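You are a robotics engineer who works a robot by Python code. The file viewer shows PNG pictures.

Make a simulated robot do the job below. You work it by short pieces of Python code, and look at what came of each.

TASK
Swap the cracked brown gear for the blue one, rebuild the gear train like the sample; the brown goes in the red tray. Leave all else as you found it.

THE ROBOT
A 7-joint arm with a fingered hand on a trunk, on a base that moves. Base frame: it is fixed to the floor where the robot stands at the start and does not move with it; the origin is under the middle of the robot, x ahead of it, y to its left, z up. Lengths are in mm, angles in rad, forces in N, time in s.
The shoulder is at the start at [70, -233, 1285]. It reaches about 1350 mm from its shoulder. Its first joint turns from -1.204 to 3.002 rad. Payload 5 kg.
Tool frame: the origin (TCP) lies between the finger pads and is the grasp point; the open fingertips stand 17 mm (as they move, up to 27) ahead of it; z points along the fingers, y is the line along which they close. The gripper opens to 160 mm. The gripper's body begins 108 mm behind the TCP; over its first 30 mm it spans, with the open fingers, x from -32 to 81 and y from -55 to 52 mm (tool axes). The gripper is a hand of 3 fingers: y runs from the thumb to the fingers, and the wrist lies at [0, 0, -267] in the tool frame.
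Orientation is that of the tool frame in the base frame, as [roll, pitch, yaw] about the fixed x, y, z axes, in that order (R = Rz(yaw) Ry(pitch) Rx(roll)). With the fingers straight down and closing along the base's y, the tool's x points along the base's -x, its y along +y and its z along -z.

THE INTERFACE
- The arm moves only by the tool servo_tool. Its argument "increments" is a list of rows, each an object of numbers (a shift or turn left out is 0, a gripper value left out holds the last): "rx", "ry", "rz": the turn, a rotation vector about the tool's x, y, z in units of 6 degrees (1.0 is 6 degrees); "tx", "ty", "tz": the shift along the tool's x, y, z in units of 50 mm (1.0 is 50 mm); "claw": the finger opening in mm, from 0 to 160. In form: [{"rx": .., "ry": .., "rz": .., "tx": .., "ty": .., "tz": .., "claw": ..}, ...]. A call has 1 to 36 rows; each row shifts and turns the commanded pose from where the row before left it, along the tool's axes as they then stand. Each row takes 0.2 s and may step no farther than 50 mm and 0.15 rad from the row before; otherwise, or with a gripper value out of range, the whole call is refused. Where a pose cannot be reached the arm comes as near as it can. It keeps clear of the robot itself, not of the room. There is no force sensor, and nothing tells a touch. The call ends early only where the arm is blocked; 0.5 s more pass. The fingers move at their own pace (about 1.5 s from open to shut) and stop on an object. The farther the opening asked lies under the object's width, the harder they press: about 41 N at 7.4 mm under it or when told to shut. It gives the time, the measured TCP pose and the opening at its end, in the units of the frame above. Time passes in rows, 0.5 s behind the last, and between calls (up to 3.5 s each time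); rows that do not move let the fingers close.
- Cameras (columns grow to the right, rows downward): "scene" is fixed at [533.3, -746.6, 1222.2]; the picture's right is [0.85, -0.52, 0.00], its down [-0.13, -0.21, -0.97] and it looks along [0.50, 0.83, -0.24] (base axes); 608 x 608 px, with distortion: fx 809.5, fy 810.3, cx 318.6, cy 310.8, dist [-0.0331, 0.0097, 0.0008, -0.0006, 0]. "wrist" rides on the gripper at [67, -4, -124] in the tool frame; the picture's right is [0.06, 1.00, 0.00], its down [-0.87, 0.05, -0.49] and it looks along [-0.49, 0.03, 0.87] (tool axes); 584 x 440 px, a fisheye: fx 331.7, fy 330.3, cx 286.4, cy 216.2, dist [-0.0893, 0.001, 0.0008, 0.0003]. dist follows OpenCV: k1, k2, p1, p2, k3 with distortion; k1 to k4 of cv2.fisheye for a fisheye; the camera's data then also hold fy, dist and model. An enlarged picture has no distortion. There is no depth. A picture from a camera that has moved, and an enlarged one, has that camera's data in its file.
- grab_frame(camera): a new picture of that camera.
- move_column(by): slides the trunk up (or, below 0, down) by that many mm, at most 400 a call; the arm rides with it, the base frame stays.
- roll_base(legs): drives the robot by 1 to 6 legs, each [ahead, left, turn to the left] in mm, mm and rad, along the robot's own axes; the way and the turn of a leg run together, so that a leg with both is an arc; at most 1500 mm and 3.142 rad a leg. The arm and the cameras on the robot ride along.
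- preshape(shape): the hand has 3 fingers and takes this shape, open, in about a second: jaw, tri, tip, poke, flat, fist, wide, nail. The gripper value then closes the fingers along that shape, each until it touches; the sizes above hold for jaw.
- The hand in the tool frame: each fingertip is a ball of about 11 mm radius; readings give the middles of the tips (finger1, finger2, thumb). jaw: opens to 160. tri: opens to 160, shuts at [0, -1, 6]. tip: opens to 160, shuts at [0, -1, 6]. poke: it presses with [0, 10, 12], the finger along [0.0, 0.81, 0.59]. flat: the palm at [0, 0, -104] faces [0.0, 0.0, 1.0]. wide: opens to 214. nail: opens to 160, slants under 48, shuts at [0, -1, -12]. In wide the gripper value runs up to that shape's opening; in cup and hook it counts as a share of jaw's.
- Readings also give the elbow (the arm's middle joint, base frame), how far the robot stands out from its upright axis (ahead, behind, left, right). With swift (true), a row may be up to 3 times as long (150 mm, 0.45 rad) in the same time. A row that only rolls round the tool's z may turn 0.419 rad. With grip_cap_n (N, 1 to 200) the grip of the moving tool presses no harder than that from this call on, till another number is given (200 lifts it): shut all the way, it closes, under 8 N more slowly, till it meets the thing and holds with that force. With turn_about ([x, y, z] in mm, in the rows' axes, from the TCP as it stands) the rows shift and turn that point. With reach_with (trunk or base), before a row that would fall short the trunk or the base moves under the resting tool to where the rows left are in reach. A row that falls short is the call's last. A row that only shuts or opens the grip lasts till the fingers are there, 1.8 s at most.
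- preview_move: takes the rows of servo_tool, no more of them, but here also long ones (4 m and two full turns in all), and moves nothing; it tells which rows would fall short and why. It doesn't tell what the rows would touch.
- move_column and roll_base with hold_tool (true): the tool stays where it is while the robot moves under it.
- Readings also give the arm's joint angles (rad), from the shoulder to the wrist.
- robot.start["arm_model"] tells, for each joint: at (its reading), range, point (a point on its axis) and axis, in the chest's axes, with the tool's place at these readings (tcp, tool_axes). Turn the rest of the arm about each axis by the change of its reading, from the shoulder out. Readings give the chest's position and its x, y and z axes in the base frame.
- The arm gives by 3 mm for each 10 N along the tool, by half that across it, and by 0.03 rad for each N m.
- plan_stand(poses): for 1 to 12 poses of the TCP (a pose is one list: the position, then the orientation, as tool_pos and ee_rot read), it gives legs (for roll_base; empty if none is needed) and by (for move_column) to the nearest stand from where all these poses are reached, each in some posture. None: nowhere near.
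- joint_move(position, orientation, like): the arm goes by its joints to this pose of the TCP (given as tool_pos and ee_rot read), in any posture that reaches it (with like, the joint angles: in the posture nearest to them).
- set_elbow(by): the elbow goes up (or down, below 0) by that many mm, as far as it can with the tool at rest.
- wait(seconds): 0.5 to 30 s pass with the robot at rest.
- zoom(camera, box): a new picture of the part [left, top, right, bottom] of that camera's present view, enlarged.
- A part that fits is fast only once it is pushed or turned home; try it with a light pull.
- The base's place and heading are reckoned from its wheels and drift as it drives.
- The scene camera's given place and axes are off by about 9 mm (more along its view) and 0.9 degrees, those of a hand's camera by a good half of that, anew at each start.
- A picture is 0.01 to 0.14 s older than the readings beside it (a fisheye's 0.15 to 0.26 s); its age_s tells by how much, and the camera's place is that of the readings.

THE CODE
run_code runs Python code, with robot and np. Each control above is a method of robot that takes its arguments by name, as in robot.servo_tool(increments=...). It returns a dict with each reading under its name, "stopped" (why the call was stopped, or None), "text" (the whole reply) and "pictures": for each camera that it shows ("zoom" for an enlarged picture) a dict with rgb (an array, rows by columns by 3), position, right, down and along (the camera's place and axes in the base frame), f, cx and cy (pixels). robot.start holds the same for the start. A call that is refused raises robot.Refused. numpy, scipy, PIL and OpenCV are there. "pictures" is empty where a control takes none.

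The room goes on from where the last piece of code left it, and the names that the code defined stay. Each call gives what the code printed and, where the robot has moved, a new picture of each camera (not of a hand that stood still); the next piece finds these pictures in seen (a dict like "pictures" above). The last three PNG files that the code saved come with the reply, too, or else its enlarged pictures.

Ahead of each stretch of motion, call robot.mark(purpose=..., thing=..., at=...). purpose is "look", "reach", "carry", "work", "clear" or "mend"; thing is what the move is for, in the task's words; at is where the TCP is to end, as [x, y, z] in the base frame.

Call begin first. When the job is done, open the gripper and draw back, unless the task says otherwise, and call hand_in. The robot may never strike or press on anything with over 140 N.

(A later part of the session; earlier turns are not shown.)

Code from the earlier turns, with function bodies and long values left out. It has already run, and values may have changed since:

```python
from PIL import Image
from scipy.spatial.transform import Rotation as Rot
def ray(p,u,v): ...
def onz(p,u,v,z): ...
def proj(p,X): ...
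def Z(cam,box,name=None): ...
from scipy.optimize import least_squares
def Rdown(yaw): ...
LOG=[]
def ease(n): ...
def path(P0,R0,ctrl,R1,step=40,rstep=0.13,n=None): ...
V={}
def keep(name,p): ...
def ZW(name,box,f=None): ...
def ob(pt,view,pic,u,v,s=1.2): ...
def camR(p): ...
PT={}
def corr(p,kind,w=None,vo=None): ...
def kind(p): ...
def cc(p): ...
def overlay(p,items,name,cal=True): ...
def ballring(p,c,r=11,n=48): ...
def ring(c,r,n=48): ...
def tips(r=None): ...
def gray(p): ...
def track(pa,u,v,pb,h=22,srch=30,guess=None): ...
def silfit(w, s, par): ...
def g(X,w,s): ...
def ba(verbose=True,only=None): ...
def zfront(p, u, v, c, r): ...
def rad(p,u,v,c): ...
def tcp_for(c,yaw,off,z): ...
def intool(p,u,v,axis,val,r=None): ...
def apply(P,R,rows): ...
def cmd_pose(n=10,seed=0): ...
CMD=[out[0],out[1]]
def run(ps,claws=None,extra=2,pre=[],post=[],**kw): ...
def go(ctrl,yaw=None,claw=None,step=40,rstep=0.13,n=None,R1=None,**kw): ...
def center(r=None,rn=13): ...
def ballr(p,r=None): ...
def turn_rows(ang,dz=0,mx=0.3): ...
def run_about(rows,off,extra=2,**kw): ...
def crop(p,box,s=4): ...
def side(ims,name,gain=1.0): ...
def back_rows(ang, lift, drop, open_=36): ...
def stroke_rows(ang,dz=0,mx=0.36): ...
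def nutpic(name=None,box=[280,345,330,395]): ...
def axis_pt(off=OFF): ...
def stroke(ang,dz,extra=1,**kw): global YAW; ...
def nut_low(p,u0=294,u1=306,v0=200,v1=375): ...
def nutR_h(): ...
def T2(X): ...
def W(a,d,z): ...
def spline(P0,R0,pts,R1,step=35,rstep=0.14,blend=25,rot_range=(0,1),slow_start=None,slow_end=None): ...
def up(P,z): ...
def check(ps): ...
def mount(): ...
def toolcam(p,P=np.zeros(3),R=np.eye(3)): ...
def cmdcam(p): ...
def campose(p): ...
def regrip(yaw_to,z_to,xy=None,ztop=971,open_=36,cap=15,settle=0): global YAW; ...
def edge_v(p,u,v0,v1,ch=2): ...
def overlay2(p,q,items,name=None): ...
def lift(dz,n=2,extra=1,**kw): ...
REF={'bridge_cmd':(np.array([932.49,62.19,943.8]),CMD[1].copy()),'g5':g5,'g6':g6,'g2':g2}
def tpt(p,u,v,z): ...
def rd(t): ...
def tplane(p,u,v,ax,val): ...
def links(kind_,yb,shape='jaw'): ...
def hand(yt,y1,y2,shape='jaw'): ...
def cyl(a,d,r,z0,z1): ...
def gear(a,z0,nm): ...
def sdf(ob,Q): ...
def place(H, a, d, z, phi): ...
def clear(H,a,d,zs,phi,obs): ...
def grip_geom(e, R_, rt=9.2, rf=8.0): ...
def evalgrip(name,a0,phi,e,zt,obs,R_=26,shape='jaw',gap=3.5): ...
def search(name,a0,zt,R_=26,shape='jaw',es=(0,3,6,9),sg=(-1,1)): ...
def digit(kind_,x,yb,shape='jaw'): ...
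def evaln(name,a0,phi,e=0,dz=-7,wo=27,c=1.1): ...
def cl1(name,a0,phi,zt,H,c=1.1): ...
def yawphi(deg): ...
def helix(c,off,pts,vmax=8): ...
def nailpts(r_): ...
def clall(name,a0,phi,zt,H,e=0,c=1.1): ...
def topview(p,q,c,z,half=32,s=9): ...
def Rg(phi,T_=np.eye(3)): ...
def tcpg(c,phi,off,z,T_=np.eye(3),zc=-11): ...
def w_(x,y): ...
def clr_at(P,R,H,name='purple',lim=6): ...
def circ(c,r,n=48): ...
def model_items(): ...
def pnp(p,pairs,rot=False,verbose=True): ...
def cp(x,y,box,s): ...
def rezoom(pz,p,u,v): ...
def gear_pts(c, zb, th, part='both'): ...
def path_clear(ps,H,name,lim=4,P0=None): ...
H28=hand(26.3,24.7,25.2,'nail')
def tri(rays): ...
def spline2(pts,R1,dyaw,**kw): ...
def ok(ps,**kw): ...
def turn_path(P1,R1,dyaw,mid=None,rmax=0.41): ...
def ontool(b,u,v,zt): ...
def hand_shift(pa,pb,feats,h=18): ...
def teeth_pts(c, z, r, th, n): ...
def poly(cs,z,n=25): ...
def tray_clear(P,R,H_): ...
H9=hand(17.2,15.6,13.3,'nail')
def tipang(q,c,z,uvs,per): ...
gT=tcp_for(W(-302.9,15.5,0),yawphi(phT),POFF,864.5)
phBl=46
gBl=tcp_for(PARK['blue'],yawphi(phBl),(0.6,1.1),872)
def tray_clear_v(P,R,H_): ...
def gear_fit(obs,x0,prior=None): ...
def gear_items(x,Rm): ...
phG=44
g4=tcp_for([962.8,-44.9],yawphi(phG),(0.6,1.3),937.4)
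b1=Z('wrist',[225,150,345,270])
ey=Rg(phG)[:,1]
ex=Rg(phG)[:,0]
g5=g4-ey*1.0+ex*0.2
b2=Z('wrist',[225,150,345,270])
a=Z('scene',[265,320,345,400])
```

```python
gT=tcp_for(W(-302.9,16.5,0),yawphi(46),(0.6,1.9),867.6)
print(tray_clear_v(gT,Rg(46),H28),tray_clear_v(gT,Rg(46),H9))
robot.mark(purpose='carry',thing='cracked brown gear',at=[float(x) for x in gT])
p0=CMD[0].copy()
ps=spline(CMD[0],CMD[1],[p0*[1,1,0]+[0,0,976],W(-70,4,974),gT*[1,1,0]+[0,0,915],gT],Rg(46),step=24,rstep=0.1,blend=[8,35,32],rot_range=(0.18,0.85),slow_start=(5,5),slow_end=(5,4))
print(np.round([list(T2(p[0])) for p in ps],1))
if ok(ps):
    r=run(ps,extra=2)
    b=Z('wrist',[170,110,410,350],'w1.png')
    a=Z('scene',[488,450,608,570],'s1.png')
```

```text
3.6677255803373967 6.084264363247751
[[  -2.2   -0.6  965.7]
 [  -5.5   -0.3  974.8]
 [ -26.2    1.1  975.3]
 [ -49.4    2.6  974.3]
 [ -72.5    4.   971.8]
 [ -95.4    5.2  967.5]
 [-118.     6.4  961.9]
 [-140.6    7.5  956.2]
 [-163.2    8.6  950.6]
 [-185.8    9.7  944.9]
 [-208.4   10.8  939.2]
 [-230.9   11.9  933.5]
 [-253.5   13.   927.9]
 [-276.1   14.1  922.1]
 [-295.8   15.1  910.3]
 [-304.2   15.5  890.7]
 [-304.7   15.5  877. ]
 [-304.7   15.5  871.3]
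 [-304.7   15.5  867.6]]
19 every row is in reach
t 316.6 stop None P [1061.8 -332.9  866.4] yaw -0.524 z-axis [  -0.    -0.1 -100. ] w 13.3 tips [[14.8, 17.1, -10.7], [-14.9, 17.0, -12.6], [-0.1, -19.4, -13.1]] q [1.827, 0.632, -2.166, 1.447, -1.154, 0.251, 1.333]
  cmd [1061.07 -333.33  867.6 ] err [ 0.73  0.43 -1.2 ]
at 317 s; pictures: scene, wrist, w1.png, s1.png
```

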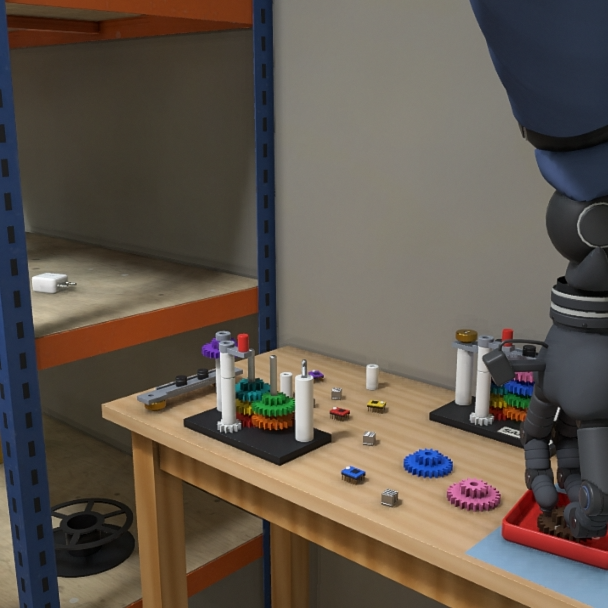

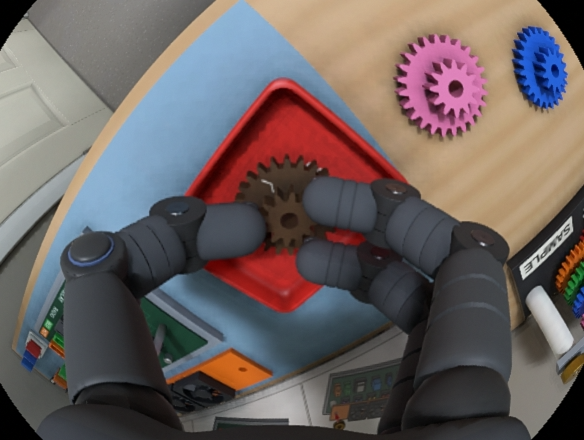

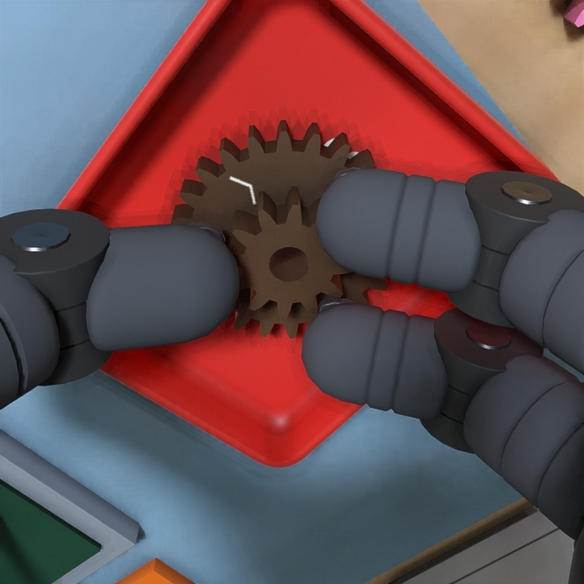

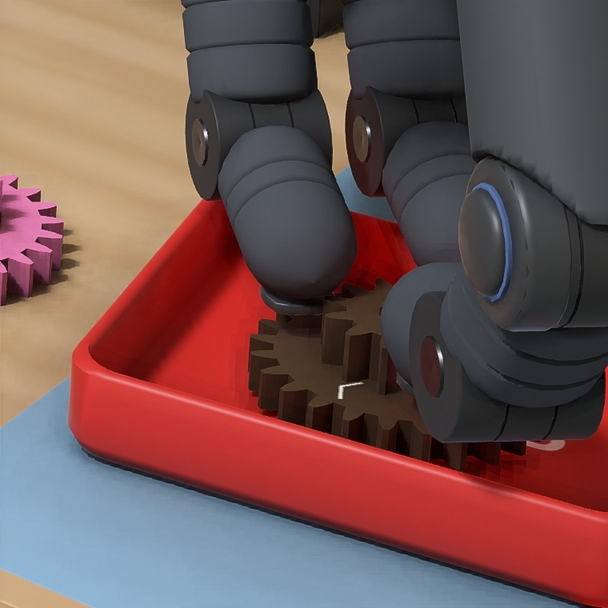

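```python
r=run([(gT+[0,0,-1.0],CMD[1])],extra=1)
robot.mark(purpose='clear',thing='cracked brown gear',at=[float(gT[0]),float(gT[1]),895.0])
r=run([],pre=[{'claw':28}],extra=1)
b=Z('wrist',[170,110,410,350],'w1.png')
```

```text
t 317.1 stop None P [1061.7 -332.2  865.7] yaw -0.524 z-axis [   0.1    0.1 -100. ] w 13.3 tips [[14.8, 17.1, -10.7], [-14.9, 17.0, -12.6], [-0.1, -19.4, -13.1]] q [1.826, 0.63, -2.166, 1.443, -1.154, 0.251, 1.333]
  cmd [1061.07 -333.33  866.6 ] err [ 0.63  1.13 -0.9 ]
t 318.6 stop None P [1061.3 -332.6  865.3] yaw -0.524 z-axis [   0.1    0.1 -100. ] w 25.9 tips [[15.4, 24.0, -10.9], [-15.1, 24.7, -12.3], [0.4, -26.2, -13.3]] q [1.826, 0.632, -2.166, 1.445, -1.154, 0.251, 1.333]
  cmd [1061.07 -333.33  866.6 ] err [ 0.23  0.73 -1.3 ]
at 319 s; pictures: scene, wrist, w1.png
```

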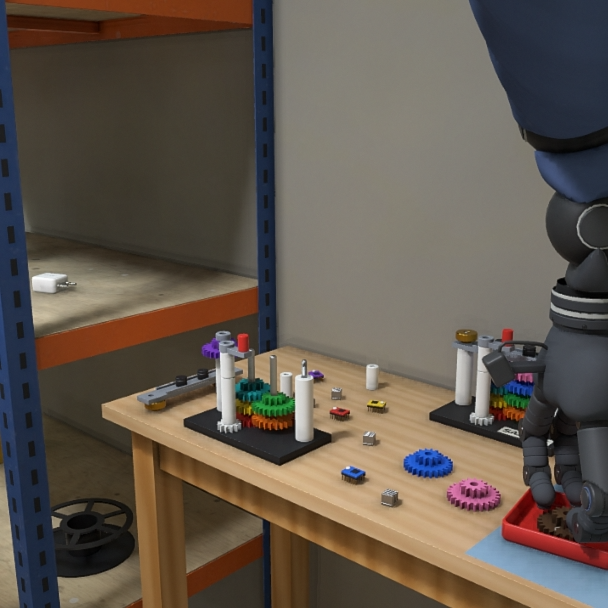

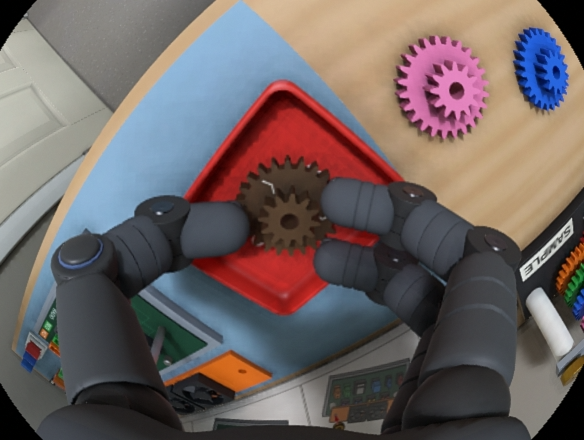

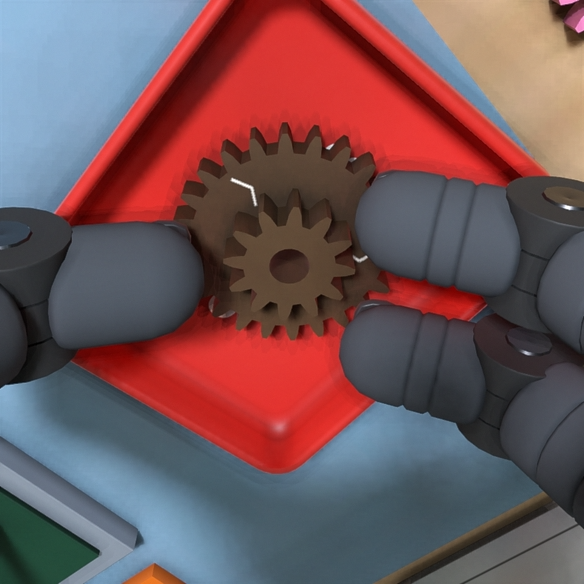

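```python
robot.mark(purpose='reach',thing='blue gear',at=[float(gBl[0]),float(gBl[1]),855.5])
p0=CMD[0].copy()
ps=spline(CMD[0],CMD[1],[p0*[1,1,0]+[0,0,902],gBl*[1,1,0]+[0,0,902],gBl*[1,1,0]+[0,0,869]],Rg(phBl),step=35,rstep=0.12,blend=[18,24],rot_range=(0.12,0.85),slow_start=(6,8),slow_end=(4,8))
if ok(ps):
    r=run(ps,extra=3)
    b=Z('wrist',[225,130,345,250],'w1.png'); REF['bl1']=b
    a=Z('scene',[488,470,608,590],'s1.png')
```

```text
10 every row is in reach
t 321.3 stop None P [1047.4 -161.2  869.7] yaw -0.524 z-axis [   0.1    0.1 -100. ] w 26.0 tips [[15.4, 24.0, -10.9], [-15.1, 24.7, -12.3], [0.4, -26.2, -13.3]] q [1.796, 0.456, -2.08, 1.499, -1.175, 0.223, 1.566]
  cmd [1045.72 -162.73  869.  ] err [1.68 1.53 0.7 ]
at 321 s; pictures: scene, wrist, w1.png, s1.png
```

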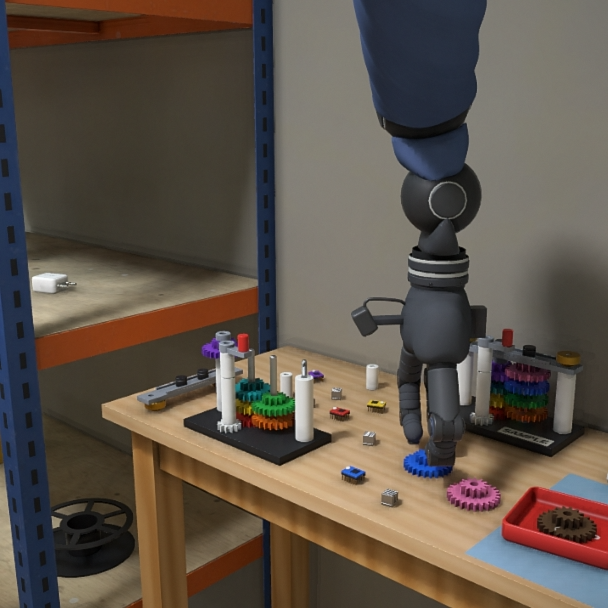

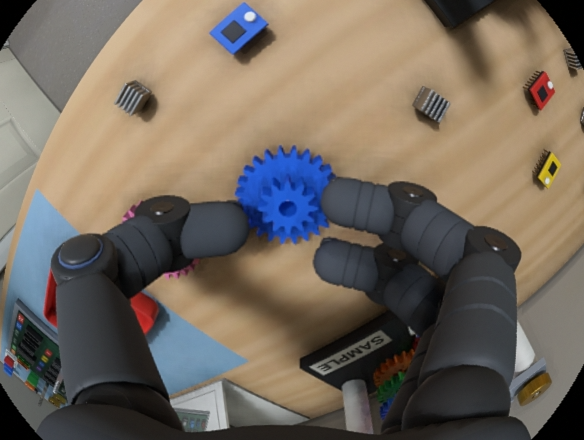

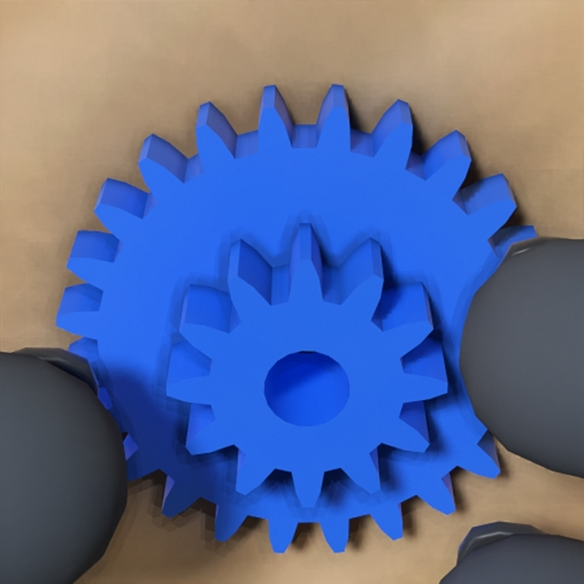

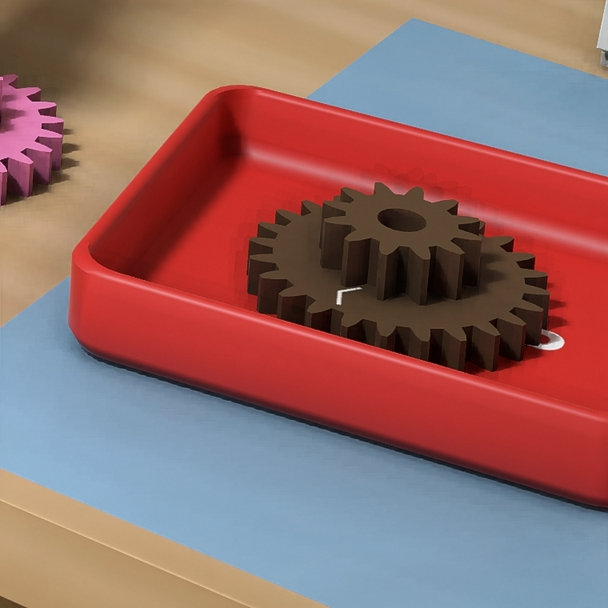

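```python
b=REF['bl1']; q=cmdcam(b); cb=onz(q,307,388,867.8); print(cb,CMD[1].T@(cb-CMD[0]))
print(tipang(q,cb,867.8,[(167,389),(447,387),(306,262),(308,507)],30),tipang(q,cb,858.4,[(268,111),(339,109),(204,127),(403,124),(280,551),(339,551)],15))
g6=tcp_for(cb,yawphi(46),(0.6,1.5),855.0)
robot.mark(purpose='reach',thing='blue gear',at=[float(x) for x in g6])
r=run([(g6*[1,1,0]+[0,0,z],CMD[1]) for z in (866,861,857,855)],post=[{},{'claw':11}],extra=5,grip_cap_n=9)
b1=Z('wrist',[225,150,345,270]); REF['bl2']=b1
robot.mark(purpose='carry',thing='blue gear',at=[949.2,-0.3,906.0])
r=run([(g6+[0,0,dz],CMD[1]) for dz in (0.8,1.6,2.6,4,7,11,14)],extra=3)
b2=Z('wrist',[225,150,345,270]); REF['bl3']=b2; a=Z('scene',[389,405,469,485],'s1.png'); REF['bl3s']=a
side([Image.fromarray(b1['rgb']),Image.fromarray(b2['rgb'])],'c1.png',1.3)
```

```text
[1043.27 -160.15  867.8 ] [3.41 1.01 1.2 ]
[(np.float64(4.4), 13.5), (np.float64(4.4), 13.5), (np.float64(4.4), 13.2), (np.float64(4.4), 13.6)] [(np.float64(12.5), 24.7), (np.float64(12.0), 24.8), (np.float64(12.0), 24.9), (np.float64(12.7), 24.9), (np.float64(12.3), 25.6), (np.float64(11.8), 25.6)]
t 323.7 stop None P [1042.7 -161.5  855.8] yaw -0.524 z-axis [   0.1    0.1 -100. ] w 16.4 tips [[15.2, 16.5, -13.0], [-15.3, 19.1, -11.9], [-0.2, -20.6, -14.2]] q [1.778, 0.456, -2.08, 1.503, -1.166, 0.208, 1.569]
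  cmd [1043.04 -161.75  855.  ] err [-0.34  0.25  0.8 ]
t 325.8 stop None P [1043.1 -161.2  869.3] yaw -0.524 z-axis [   0.1    0.1 -100. ] w 15.8 tips [[15.2, 16.5, -13.0], [-14.3, 17.5, -11.2], [-0.2, -20.6, -14.2]] q [1.803, 0.456, -2.089, 1.511, -1.168, 0.225, 1.574]
  cmd [1043.04 -161.75  869.  ] err [0.06 0.55 0.3 ]
at 326 s; pictures: scene, wrist, s1.png, c1.png
```

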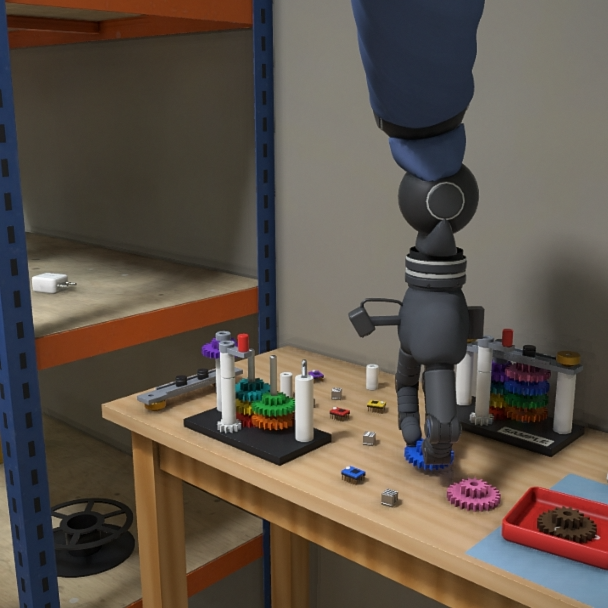

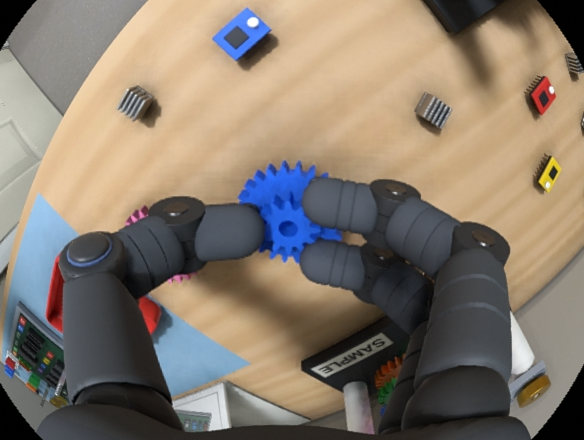

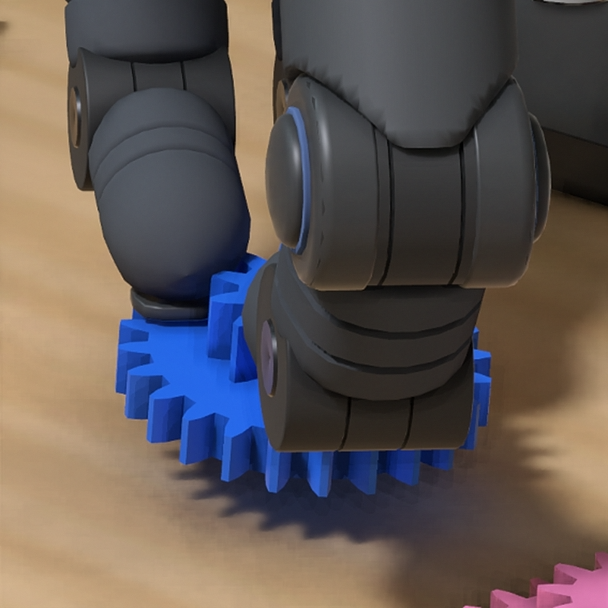

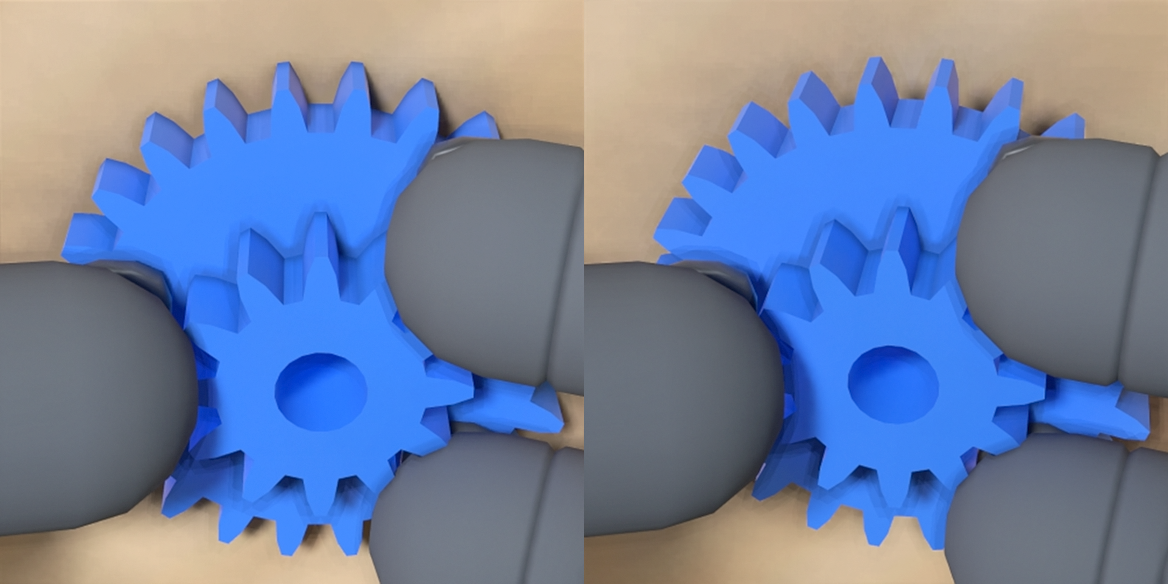

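```python
b=Z('wrist',[225,150,345,270]); REF['bl4']=b
for nm,(u,v) in dict(bore=(309,384),pin=(315,235),tooth=(160,130),tooth2=(360,85)).items():
    print(nm,np.round(np.array(track(REF['bl3'],u,v,b,h=24,srch=20))-[u,v,0],2))
qb=cmdcam(b); qa=cc(REF['bl3s'])
obs=[(qb,'pt',309,384,0,16)]+[(qb,'rim',u,v,25.5,0) for u,v in ((294,57),(365,59),(433,79),(225,72),(165,103),(124,147),(92,198),(497,115))]
obs+=[(qb,'rim',u,v,25.5,6.6) for u,v in ((285,89),(357,90),(211,104),(147,133),(99,181),(71,240),(290,545),(229,528),(563,422))]
obs+=[(qb,'rim',u,v,13.5,16) for u,v in ((311,254),(311,509),(461,387),(240,491),(230,268))]
obs+=[(qa,'rim',u,v,25.5,0) for u,v in ((272,492),(321,497),(370,494),(226,481),(184,463),(150,441),(126,415),(449,469))]
x,Rm,res=gear_fit(obs,np.r_[1043,-160,864,0.05,0.05]); print(x,np.degrees(np.hypot(x[3],x[4])),np.round(res,1))
side([overlay2(b,qb,gear_items(x,Rm)),overlay2(REF['bl3s'],qa,gear_items(x,Rm)).resize((584,584))],'c1.png',1.2)
print('in tool',CMD[1].T@(x[:3]-CMD[0]),CMD[1].T@Rm[:,2])
a=Z('scene',[225,365,281,421],'s1.png'); REF['teal_s']=a
```

```text
bore [-0.05 -0.06  1.  ]
pin [-0.   -0.01  1.  ]
tooth [-0.01  0.01  1.  ]
tooth2 [0.   0.01 1.  ]
[1045.28 -159.25  862.87    0.09   -0.05] 5.960866043612855 [ 1.7  2.6 -1.2 -1.8 -1.2 -1.1 -1.1  3.3  2.2 -2.5  5.1  3.7  3.5 -1.2 -0.9  1.7 -0.1  0.3  4.9  0.6 -1.1 -0.3 -2.6 -2.  -0.4 -0.3  1.  -0.7 -0.3 -1.1 -3.1
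  3.3]
in tool [-0.69  3.29  6.13] [-0.   -0.1  -0.99]
at 326 s; pictures: c1.png, s1.png
```

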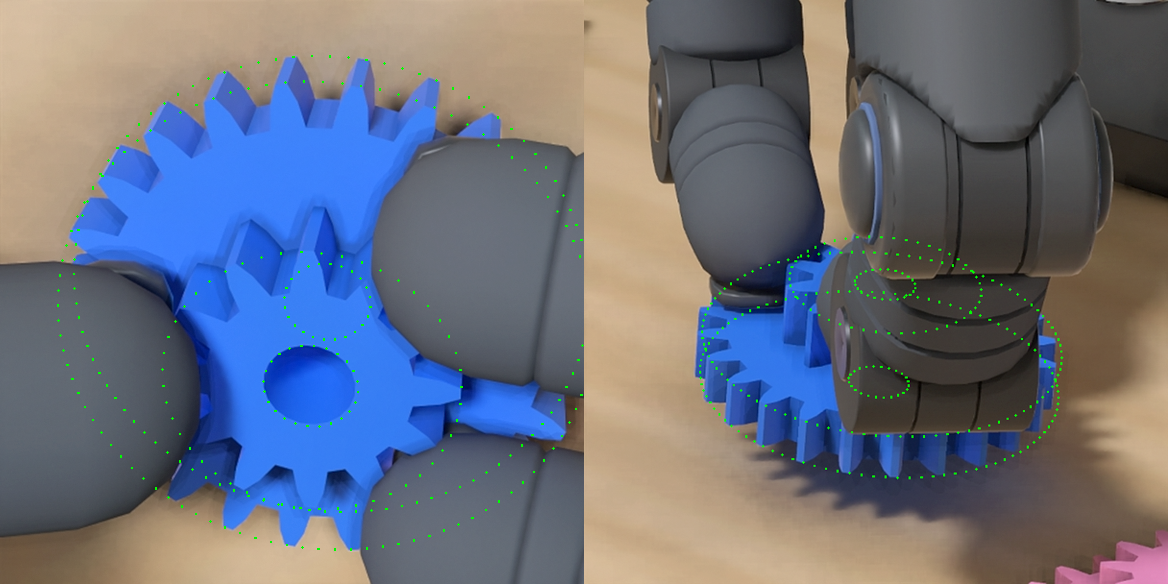

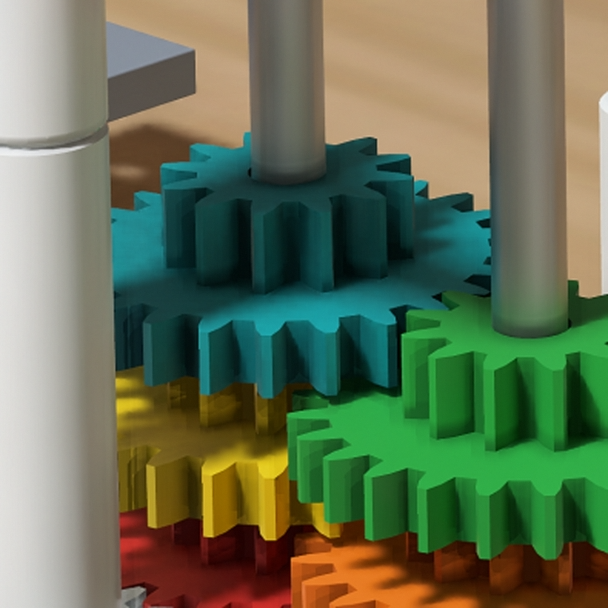

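```python
def plane_ang(q,x,Rm,h,uvs):
    out=[]; c=x[:3]+Rm[:,2]*h
    for u,v in uvs:
        o,d=ray(q,u,v); X=o+d*((c-o)@Rm[:,2])/(d@Rm[:,2]); out.append((X-c)/np.linalg.norm(X-c))
    return np.array(out)
def circmean(a,per): 
    z=np.exp(2j*np.pi*np.array(a)/per); return (np.angle(z.mean())*per/2/np.pi)%per
ax=CMD[1].T@Rm[:,2]
Tb=Rot.align_vectors([[0,0,-1]],[ax])[0].as_matrix(); print(Rot.from_matrix(Tb).as_rotvec(degrees=True))
dirs=plane_ang(qb,x,Rm,6.6,((285,89),(357,90),(211,104),(147,133),(99,181),(71,240),(290,545),(229,528),(563,422)))@CMD[1]
def wheel_phase(R,dirs,per=15):
    d=dirs@R.T; return circmean(np.degrees(np.arctan2(d[:,1],d[:,0])),per)
print(np.round(np.degrees(np.arctan2((dirs@Rg(0,Tb).T)[:,1],(dirs@Rg(0,Tb).T)[:,0]))%15,1))
for ph in (62,64,66,68,70,72,80): print(ph,round(wheel_phase(Rg(ph,Tb),dirs),1))
gb=np.array([-0.2,3.2,5.4])
H15=hand(20.6,16.5,17.5,'nail')
for zb in (950,940,930,920,910,900.8):
    print(zb,[(ph,clr_at(W(47.5,0,zb)-Rg(ph,Tb)@gb,Rg(ph,Tb),H15,'brown2',4)) for ph in (65,80)])
print([(ph,clr_at(W(47.5,0,900.8)-Rg(ph,Tb)@gb,Rg(ph,Tb),H28,'brown2',4)) for ph in (65,80)])
```

```text
[ 5.96 -0.23  0.  ]
[12.5 12.9 13.2 13.2 13.7 14.3 13.  13.1  0.6]
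62 11.5
64 9.5
66 7.5
68 5.5
70 3.5
72 1.5
80 8.5
950 [(65, {}), (80, {'knob': (-2.9, 21), 'arm': (3.7, 0)})]
940 [(65, {'arm': (3.3, 1)}), (80, {'knob': (-3.6, 19), 'arm': (-3.3, 1)})]
930 [(65, {'arm': (2.8, 1), 'shA': (3.1, 72)}), (80, {'knob': (-3.4, 41), 'arm': (-4.3, 1)})]
920 [(65, {'shA': (3.1, 72)}), (80, {'knob': (-1.3, 39), 'arm': (-2.0, 5)})]
910 [(65, {'shA': (3.1, 72)}), (80, {'arm': (1.1, 6)})]
900.8 [(65, {'shA': (3.1, 72), 'tealP': (-2.3, 143)}), (80, {'tealP': (-0.1, 140)})]
[(65, {'tealP': (-2.5, 140)}), (80, {'tealP': (2.6, 140)})]
at 326 s; pictures: none, as the robot has not moved
```

```python
phM=66.8; Rb=Rg(phM,Tb)
hB=W(47.4,0.3,951)-Rb@gb
robot.mark(purpose='carry',thing='blue gear',at=[float(hB[0]),float(hB[1]),908.5])
p0=CMD[0].copy()
ps=spline(CMD[0],CMD[1],[p0*[1,1,0]+[0,0,930],hB+(p0-hB)*[0.55,0.55,0]+[0,0,22],hB+[0,0,22],hB],Rb,step=24,rstep=0.1,blend=[30,30,14],rot_range=(0.1,0.75),slow_start=(3,8),slow_end=(4,5))
print(np.round([list(T2(p[0])) for p in ps],1)); print(path_clear(ps,H15,'brown2',6))
if ok(ps):
    r=run(ps,extra=3)
    b=Z('wrist',[225,150,345,270]); REF['bl5']=b
    for nm,(u,v) in dict(bore=(309,384),pin=(315,235),tooth=(300,160)).items():
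        print(nm,np.round(np.array(track(REF['bl3'],u,v,b,h=24,srch=20))-[u,v,0],2))
    b=Z('wrist',[160,80,420,340],'w1.png'); REF['bl6']=b
    a=Z('scene',[235,320,315,400],'s1.png'); REF['bl6s']=a
```

```text
[[-134.8   45.6  877.8]
 [-134.8   45.6  897.3]
 [-131.3   44.7  920.3]
 [-118.    41.2  938.9]
 [ -98.9   36.2  951.4]
 [ -79.3   31.   963.1]
 [ -58.9   25.6  972.9]
 [ -36.8   19.8  978. ]
 [ -14.2   13.8  978.7]
 [   8.4    7.9  978.7]
 [  31.     1.9  978.7]
 [  45.7   -2.   971. ]
 [  46.6   -2.2  961.2]
 [  46.6   -2.2  956.7]]
{'knob': (5.3, 1, 13, 960.1)}
14 every row is in reach
t 329.3 stop None P [946.5   0.6 956.5] yaw -0.886 z-axis [ -7.7  -6.4 -99.5] w 13.5 tips [[14.6, 15.9, -11.9], [-14.3, 17.5, -11.2], [-0.1, -19.3, -13.2]] q [1.957, 0.227, -2.089, 1.646, -1.203, 0.403, 2.255]
  cmd [947.02  -0.67 956.7 ] err [-0.52  1.27 -0.2 ]
bore [20.   20.    0.84]
pin [ 2.45 -9.67  0.79]
tooth [ -1.8  -12.68   0.22]
at 329 s; pictures: scene, wrist, w1.png, s1.png
```

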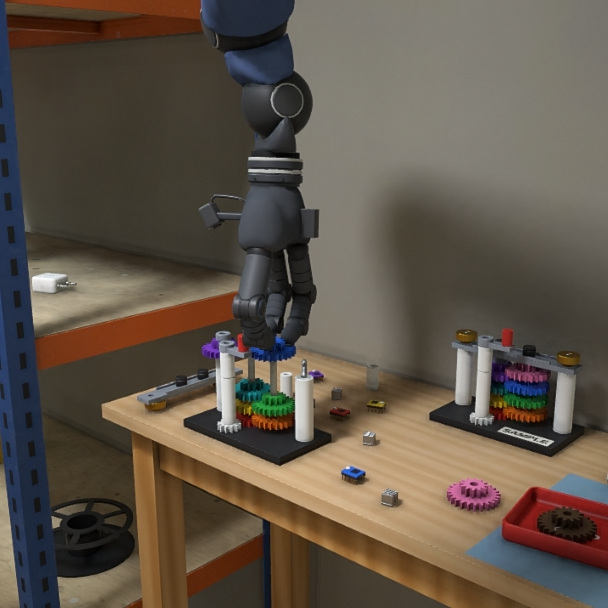

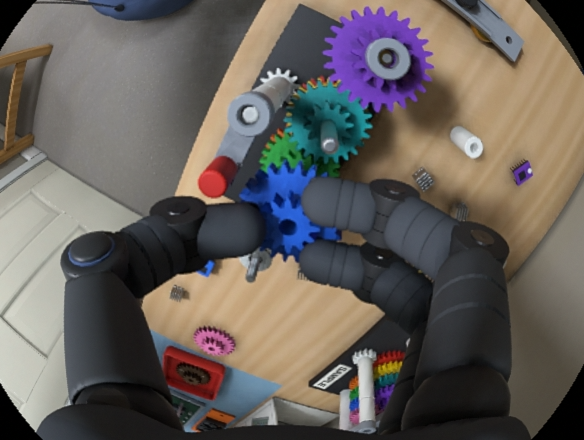

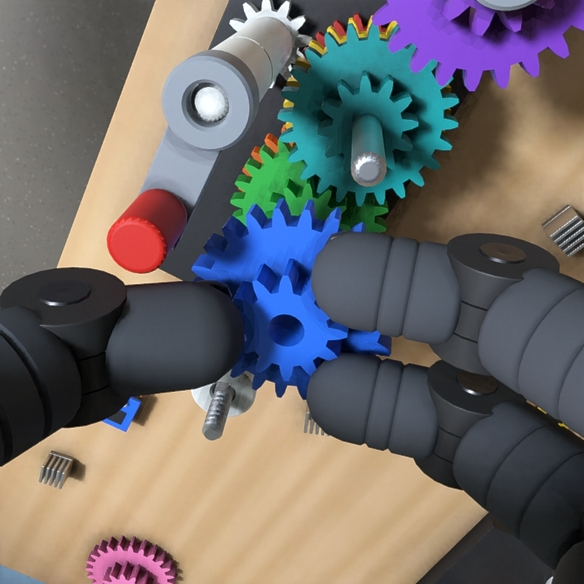

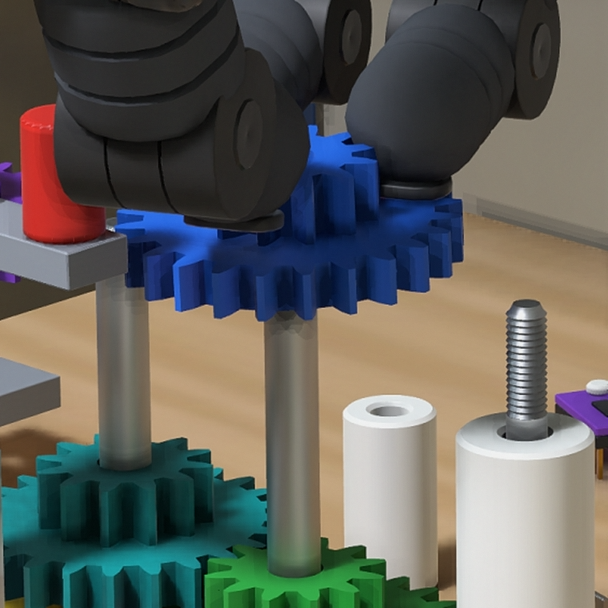

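```python
b5=REF['bl5']; b6=REF['bl6']
bz=Z('wrist',[200,80,380,260]); REF['bl7']=bz
side([Image.fromarray(b5['rgb']),Image.fromarray(bz['rgb'])],'c1.png',1.3)
side([crop(b6,(178,72,238,132),5),crop(b6,(106,215,166,275),5),crop(b6,(340,140,400,200),5),crop(b6,(183,400,243,460),5)],'c2.png')
a=Z('scene',[245,330,301,386]); REF['bl7s']=a
side([Image.fromarray(a['rgb'])],'s1.png',1.4)
```

```text
at 329 s; pictures: c1.png, c2.png, s1.png
```

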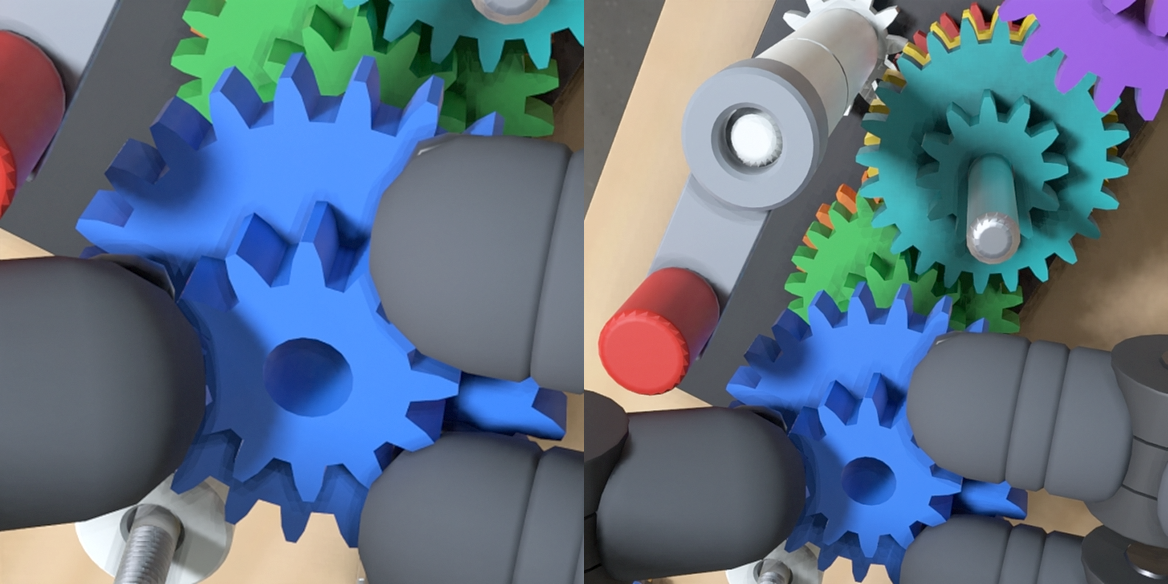

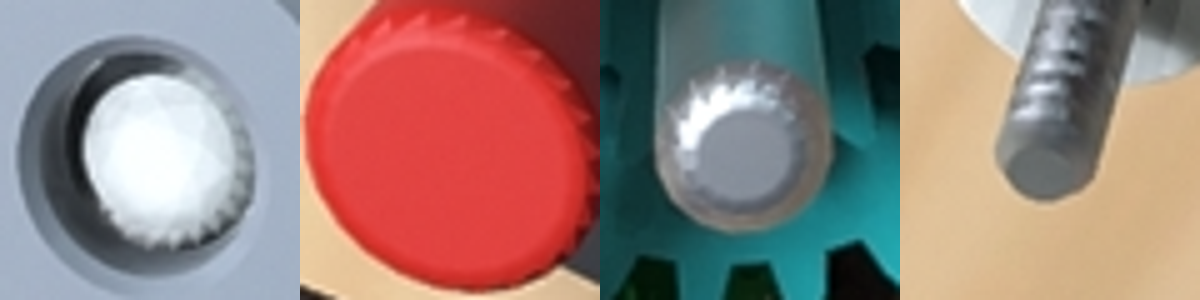

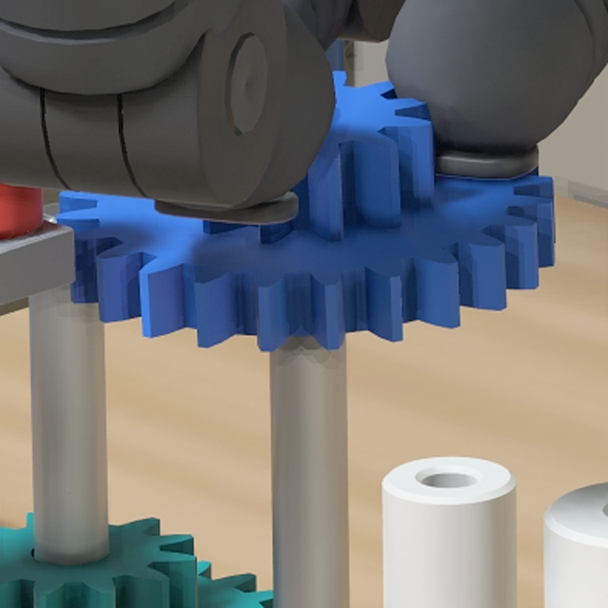

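```python
def pnp_c(p,pairs,rot=True):
    q0=cmdcam(p); piv=CMD[0].copy()
    def mk(x):
        q=dict(q0); Rr=Rot.from_rotvec(x[3:6]).as_matrix(); q['position']=piv+Rr@(np.array(q0['position'])-piv)+x[:3]
        for k in ('right','down','along'): q[k]=Rr@np.array(q0[k])
        return q
    def f(x):
        q=mk(x); return np.r_[np.ravel([(proj(q,X)[0]-uv) for X,uv in pairs]),x[:3]*0.4,x[3:6]*(120 if rot else 1e5)]
    s=least_squares(f,np.zeros(6)); print('hand off cmd',np.round(s.x[:3],2),np.round(s.x[3:],4),'res',np.round(s.fun[:2*len(pairs)],1)); return s.x
def cam_with(p,x):
    return toolcam(p,CMD[0]+x[:3],Rot.from_rotvec(x[3:6]).as_matrix()@CMD[1])
pairs=[(PT['crank'],cp(136,159,(178,72),5)),(PT['knob'],cp(447-300,163,(106,215),5)),(W(83.65,0,947),cp(745-600,158,(340,140),5)),(W(0,0,952.8),cp(1042-900,173,(183,400),5))]
xh=pnp_c(b6,pairs)
qb=cam_with(b5,xh); qa=cc(REF['bl7s'])
# scene camera: remove its small sideways bias with shaft B
du=309-proj(qa,W(47.5,0,935))[0][0]; print('scene bias',du); qa=dict(qa); qa['cx']+=du
obs=[(qb,'pt',307,377,0,16)]+[(qb,'rim',u,v,25.5,0) for u,v in ((299,53),(368,57),(437,77),(231,67),(171,98),(131,138),(101,192),(497,113))]
obs+=[(qb,'rim',u,v,25.5,6.6) for u,v in ((284,81),(357,84),(213,95),(151,126),(106,172),(77,229),(291,541),(230,521),(175,490),(563,432))]
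obs+=[(qb,'rim',u,v,13.5,16) for u,v in ((306,244),(309,499),(458,382),(242,480),(230,257))]
obs+=[(qa,'rim',u,v,25.5,0) for u,v in ((146,337),(203,347),(265,351),(332,349),(397,341),(454,327),(502,309),(536,287),(103,321))]
x,Rm,res=gear_fit(obs,np.r_[949,1,950,0.02,0.02]); print(T2(x[:3]),'tilt',np.degrees(np.hypot(x[3],x[4])),Rm[:,2],np.round(res,1))
Rh=Rot.from_rotvec(xh[3:]).as_matrix()@CMD[1]; Ph=CMD[0]+xh[:3]
print('in tool',Rh.T@(x[:3]-Ph),Rh.T@Rm[:,2])
d=plane_ang(qb,x,Rm,6.6,((284,81),(357,84),(213,95),(151,126),(106,172),(77,229),(291,541),(230,521),(175,490),(563,432)))
print('wheel',np.round(np.degrees(np.arctan2(d[:,1],d[:,0]))%15,1),wheel_phase(np.eye(3),d))
q7=cam_with(bz,xh); ct=W(83.65,0,908.8)
print('teal',tipang(q7,ct,908.8,[(992-584,97),(1027-584,106),(1056-584,131),(1068-584,169),(1058-584,202),(955-584,105),(928-584,130),(917-584,166),(928-584,201)],30))
side([overlay2(b5,qb,gear_items(x,Rm)+[[W(47.5,0,947)]]),overlay2(REF['bl7s'],qa,gear_items(x,Rm)+[[W(47.5,0,947)]]).resize((584,584))],'c1.png',1.2)
```

```text
hand off cmd [-0.07  0.75 -0.76] [-0.01  0.    0.  ] res [ 0.4  1.3 -0.1 -0.4 -0.1 -1.6 -0.4  0.6]
scene bias 2.264099278005858
[ 47.97   1.06 948.82] tilt 3.0104000836786473 [-0.05 -0.02  1.  ] [ 0.9  2.1 -0.1  0.9  0.3 -0.6 -1.   0.6  2.   0.6  3.9  4.   2.  -0.4  0.1  0.5 -0.   0.7  0.5  3.  -0.6  2.9 -1.1  1.7 -1.9 -0.4  0.   0.1  0.  -0.1  0.7
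  0.9  2.   0.3]
in tool [-0.58  3.88  6.74] [ 0.01 -0.16 -0.99]
wheel [6.9 7.  7.2 7.4 7.4 8.  6.2 6.1 6.2 7.2] 6.9660531371779655
teal [(np.float64(17.8), 13.3), (np.float64(20.1), 12.9), (np.float64(20.0), 13.0), (np.float64(18.9), 13.2), (np.float64(22.1), 12.9), (np.float64(15.3), 13.9), (np.float64(11.3), 14.1), (np.float64(8.7), 13.7), (np.float64(7.5), 12.6)]
at 329 s; pictures: c1.png
```

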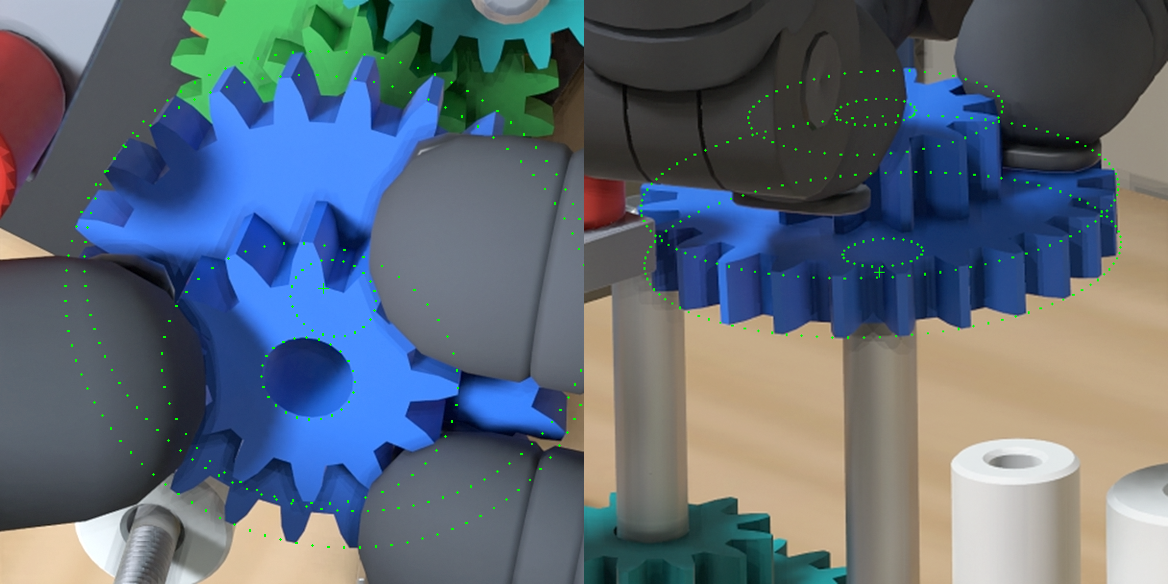

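```python
gb=np.array([-0.58,3.88,6.74])
Tb2=Tb@Rot.from_euler('x',1.5,degrees=True).as_matrix(); Rb2=Rg(66.4,Tb2)
b0=CMD[0]+CMD[1]@gb   # gear bottom in commanded coordinates now
corr_=W(47.5,0,0)-W(47.97,1.06,0)
def at_bottom(z,extra_=np.zeros(3),R=Rb2): return (b0+corr_+extra_+[0,0,z-948.8]-R@gb,R)
ey=Rdown(yawphi(66.4))[:,1]
ps=[at_bottom(948.6),at_bottom(947.6),at_bottom(946),at_bottom(943.5)]+[at_bottom(z,ey*0.35) for z in (940,935,929,923,917.5,913.5,911.5)]
print(path_clear(ps,H15,'brown2',4))
if ok(ps):
    r=run(ps,extra=3)
    b=Z('wrist',[235,110,375,250],'w1.png'); REF['bl8']=b
    a=Z('scene',[230,345,320,435],'s1.png')
```

```text
{'arm': (2.4, 1, 6, 941.5), 'shA': (3.7, 72, 6, 937.0)}
11 every row is in reach
t 332.4 stop None P [946.6  -0.1 920.5] yaw -0.880 z-axis [-10.4  -8.6 -99.1] w 13.4 tips [[14.8, 18.0, -11.9], [-14.3, 17.5, -11.2], [-0.1, -19.3, -13.2]] q [1.916, 0.202, -2.119, 1.614, -1.194, 0.394, 2.241]
  cmd [946.55  -1.09 919.48] err [0.05 0.99 1.02]
at 332 s; pictures: scene, wrist, w1.png, s1.png
```

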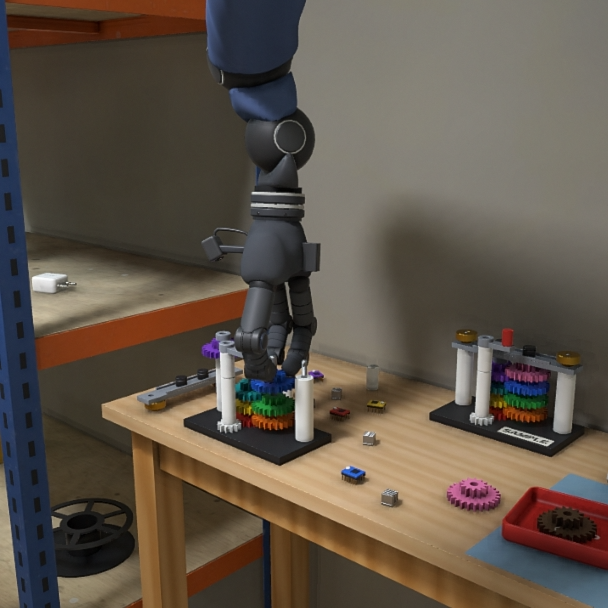

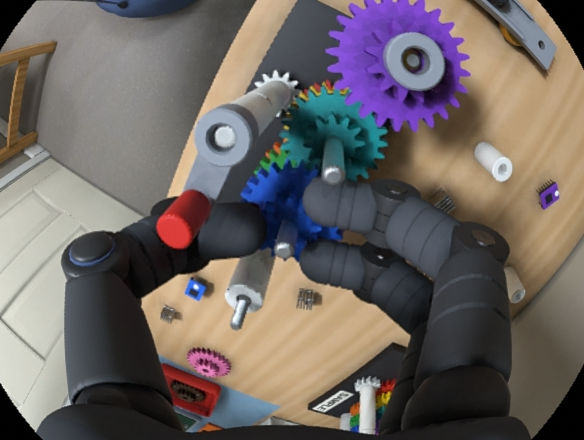

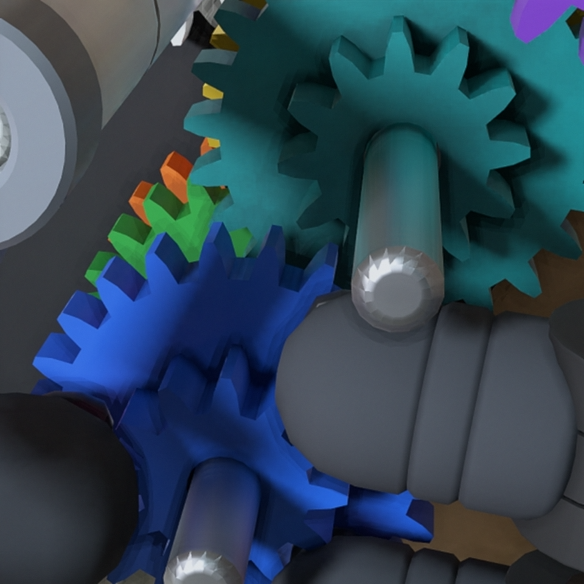

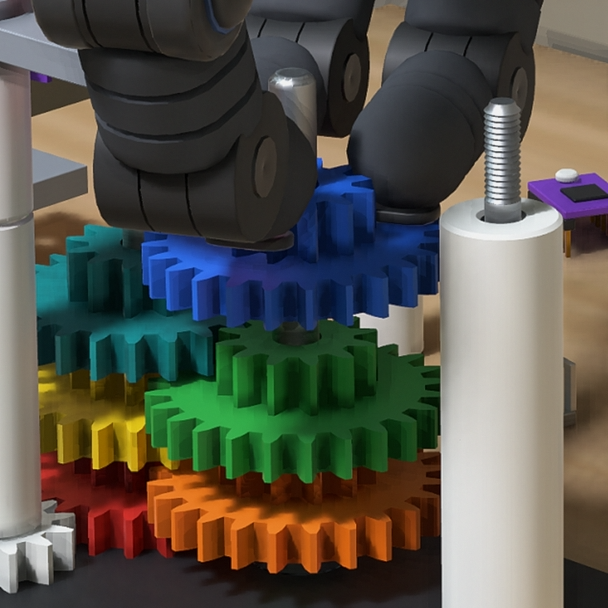

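```python
def phase_fit(q,z,uvs,per):
    X=np.array([onz(q,u,v,z)[:2] for u,v in uvs])
    def f(x):
        a=np.degrees(np.arctan2(X[:,1]-x[1],X[:,0]-x[0])); k=np.round((a-x[2])/per); t=np.radians(x[2]+k*per)
        return (X-x[:2]-x[3]*np.c_[np.cos(t),np.sin(t)]).ravel()
    c=least_squares(lambda x:np.linalg.norm(X-x[:2],axis=1)-(13.5 if per==30 else 25.5),X.mean(0)+0.1).x
    p0=circmean(np.degrees(np.arctan2(X[:,1]-c[1],X[:,0]-c[0])),per)
    s=least_squares(f,[c[0],c[1],p0,13.5 if per==30 else 25.5]); return round(s.x[2]%per,1),round(s.x[3],1),np.round(T2([s.x[0],s.x[1],z]),1),round(float(np.sqrt(np.mean(s.fun**2))),2)
print(phase_fit(cmdcam(REF['bl8']),908.8,[(402,31),(466,44),(514,91),(530,153),(513,215),(467,257),(333,52),(291,108),(278,170),(298,226)],30))
def scene_phase(c,xs,xc,Rpx,per,persp):
    th=np.degrees(np.arctan2(-746.6-c[1],533.3-c[0])); a=[]
    for x_ in xs:
        s=(x_-xc)/Rpx
        for _ in range(3): s=(x_-xc)/Rpx*(1-persp*np.sqrt(max(0,1-s*s)))
        a.append(np.degrees(np.arcsin(s)))
    print(np.round(np.array(a)%per,1)); return round((circmean(a,per)+th)%per,1)
print('blue wheel',scene_phase(W(47.5,0,0),[199,231,270,311,349,384],291.5,154,15,0.027))
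def need(tp,side_): 
    # tp: pinion tooth phase (base); side_: base angle from the pinion's shaft to the wheel's shaft
    dl=(tp-side_+15)%30-15; return round((side_+180-dl/2+7.5)%15,1)
print([ (t,need(t,-74.03)) for t in (15,17,19.6)])
```

```text
(np.float64(19.3), np.float64(13.7), array([ 83.8,   0.5, 908.8]), 0.16)
[9.  7.5 7.2 7.1 6.3 6. ]
blue wheel 8.1
[(15, 9.0), (17, 8.0), (19.6, 6.7)]
at 332 s; pictures: none, as the robot has not moved
```

```python
Rb3=Rg(67.2,Tb2)
ps=[at_bottom(z,ey*0.35,Rb3) for z in (910.3,908.8,907.2,905.5,904,903.2)]
r=run(ps,extra=2)
b=Z('wrist',[235,110,375,250],'w1.png'); REF['bl9']=b
a=Z('scene',[230,345,320,435],'s1.png')
```

```text
t 334.1 stop None P [948.    0.7 910.9] yaw -0.890 z-axis [-10.3  -8.6 -99.1] w 13.9 tips [[14.8, 18.0, -11.9], [-14.3, 17.5, -11.2], [-0.1, -19.3, -13.2]] q [1.902, 0.202, -2.121, 1.611, -1.19, 0.386, 2.246]
  cmd [946.53  -1.05 911.18] err [ 1.47  1.75 -0.28]
at 334 s; pictures: scene, wrist, w1.png, s1.png
```

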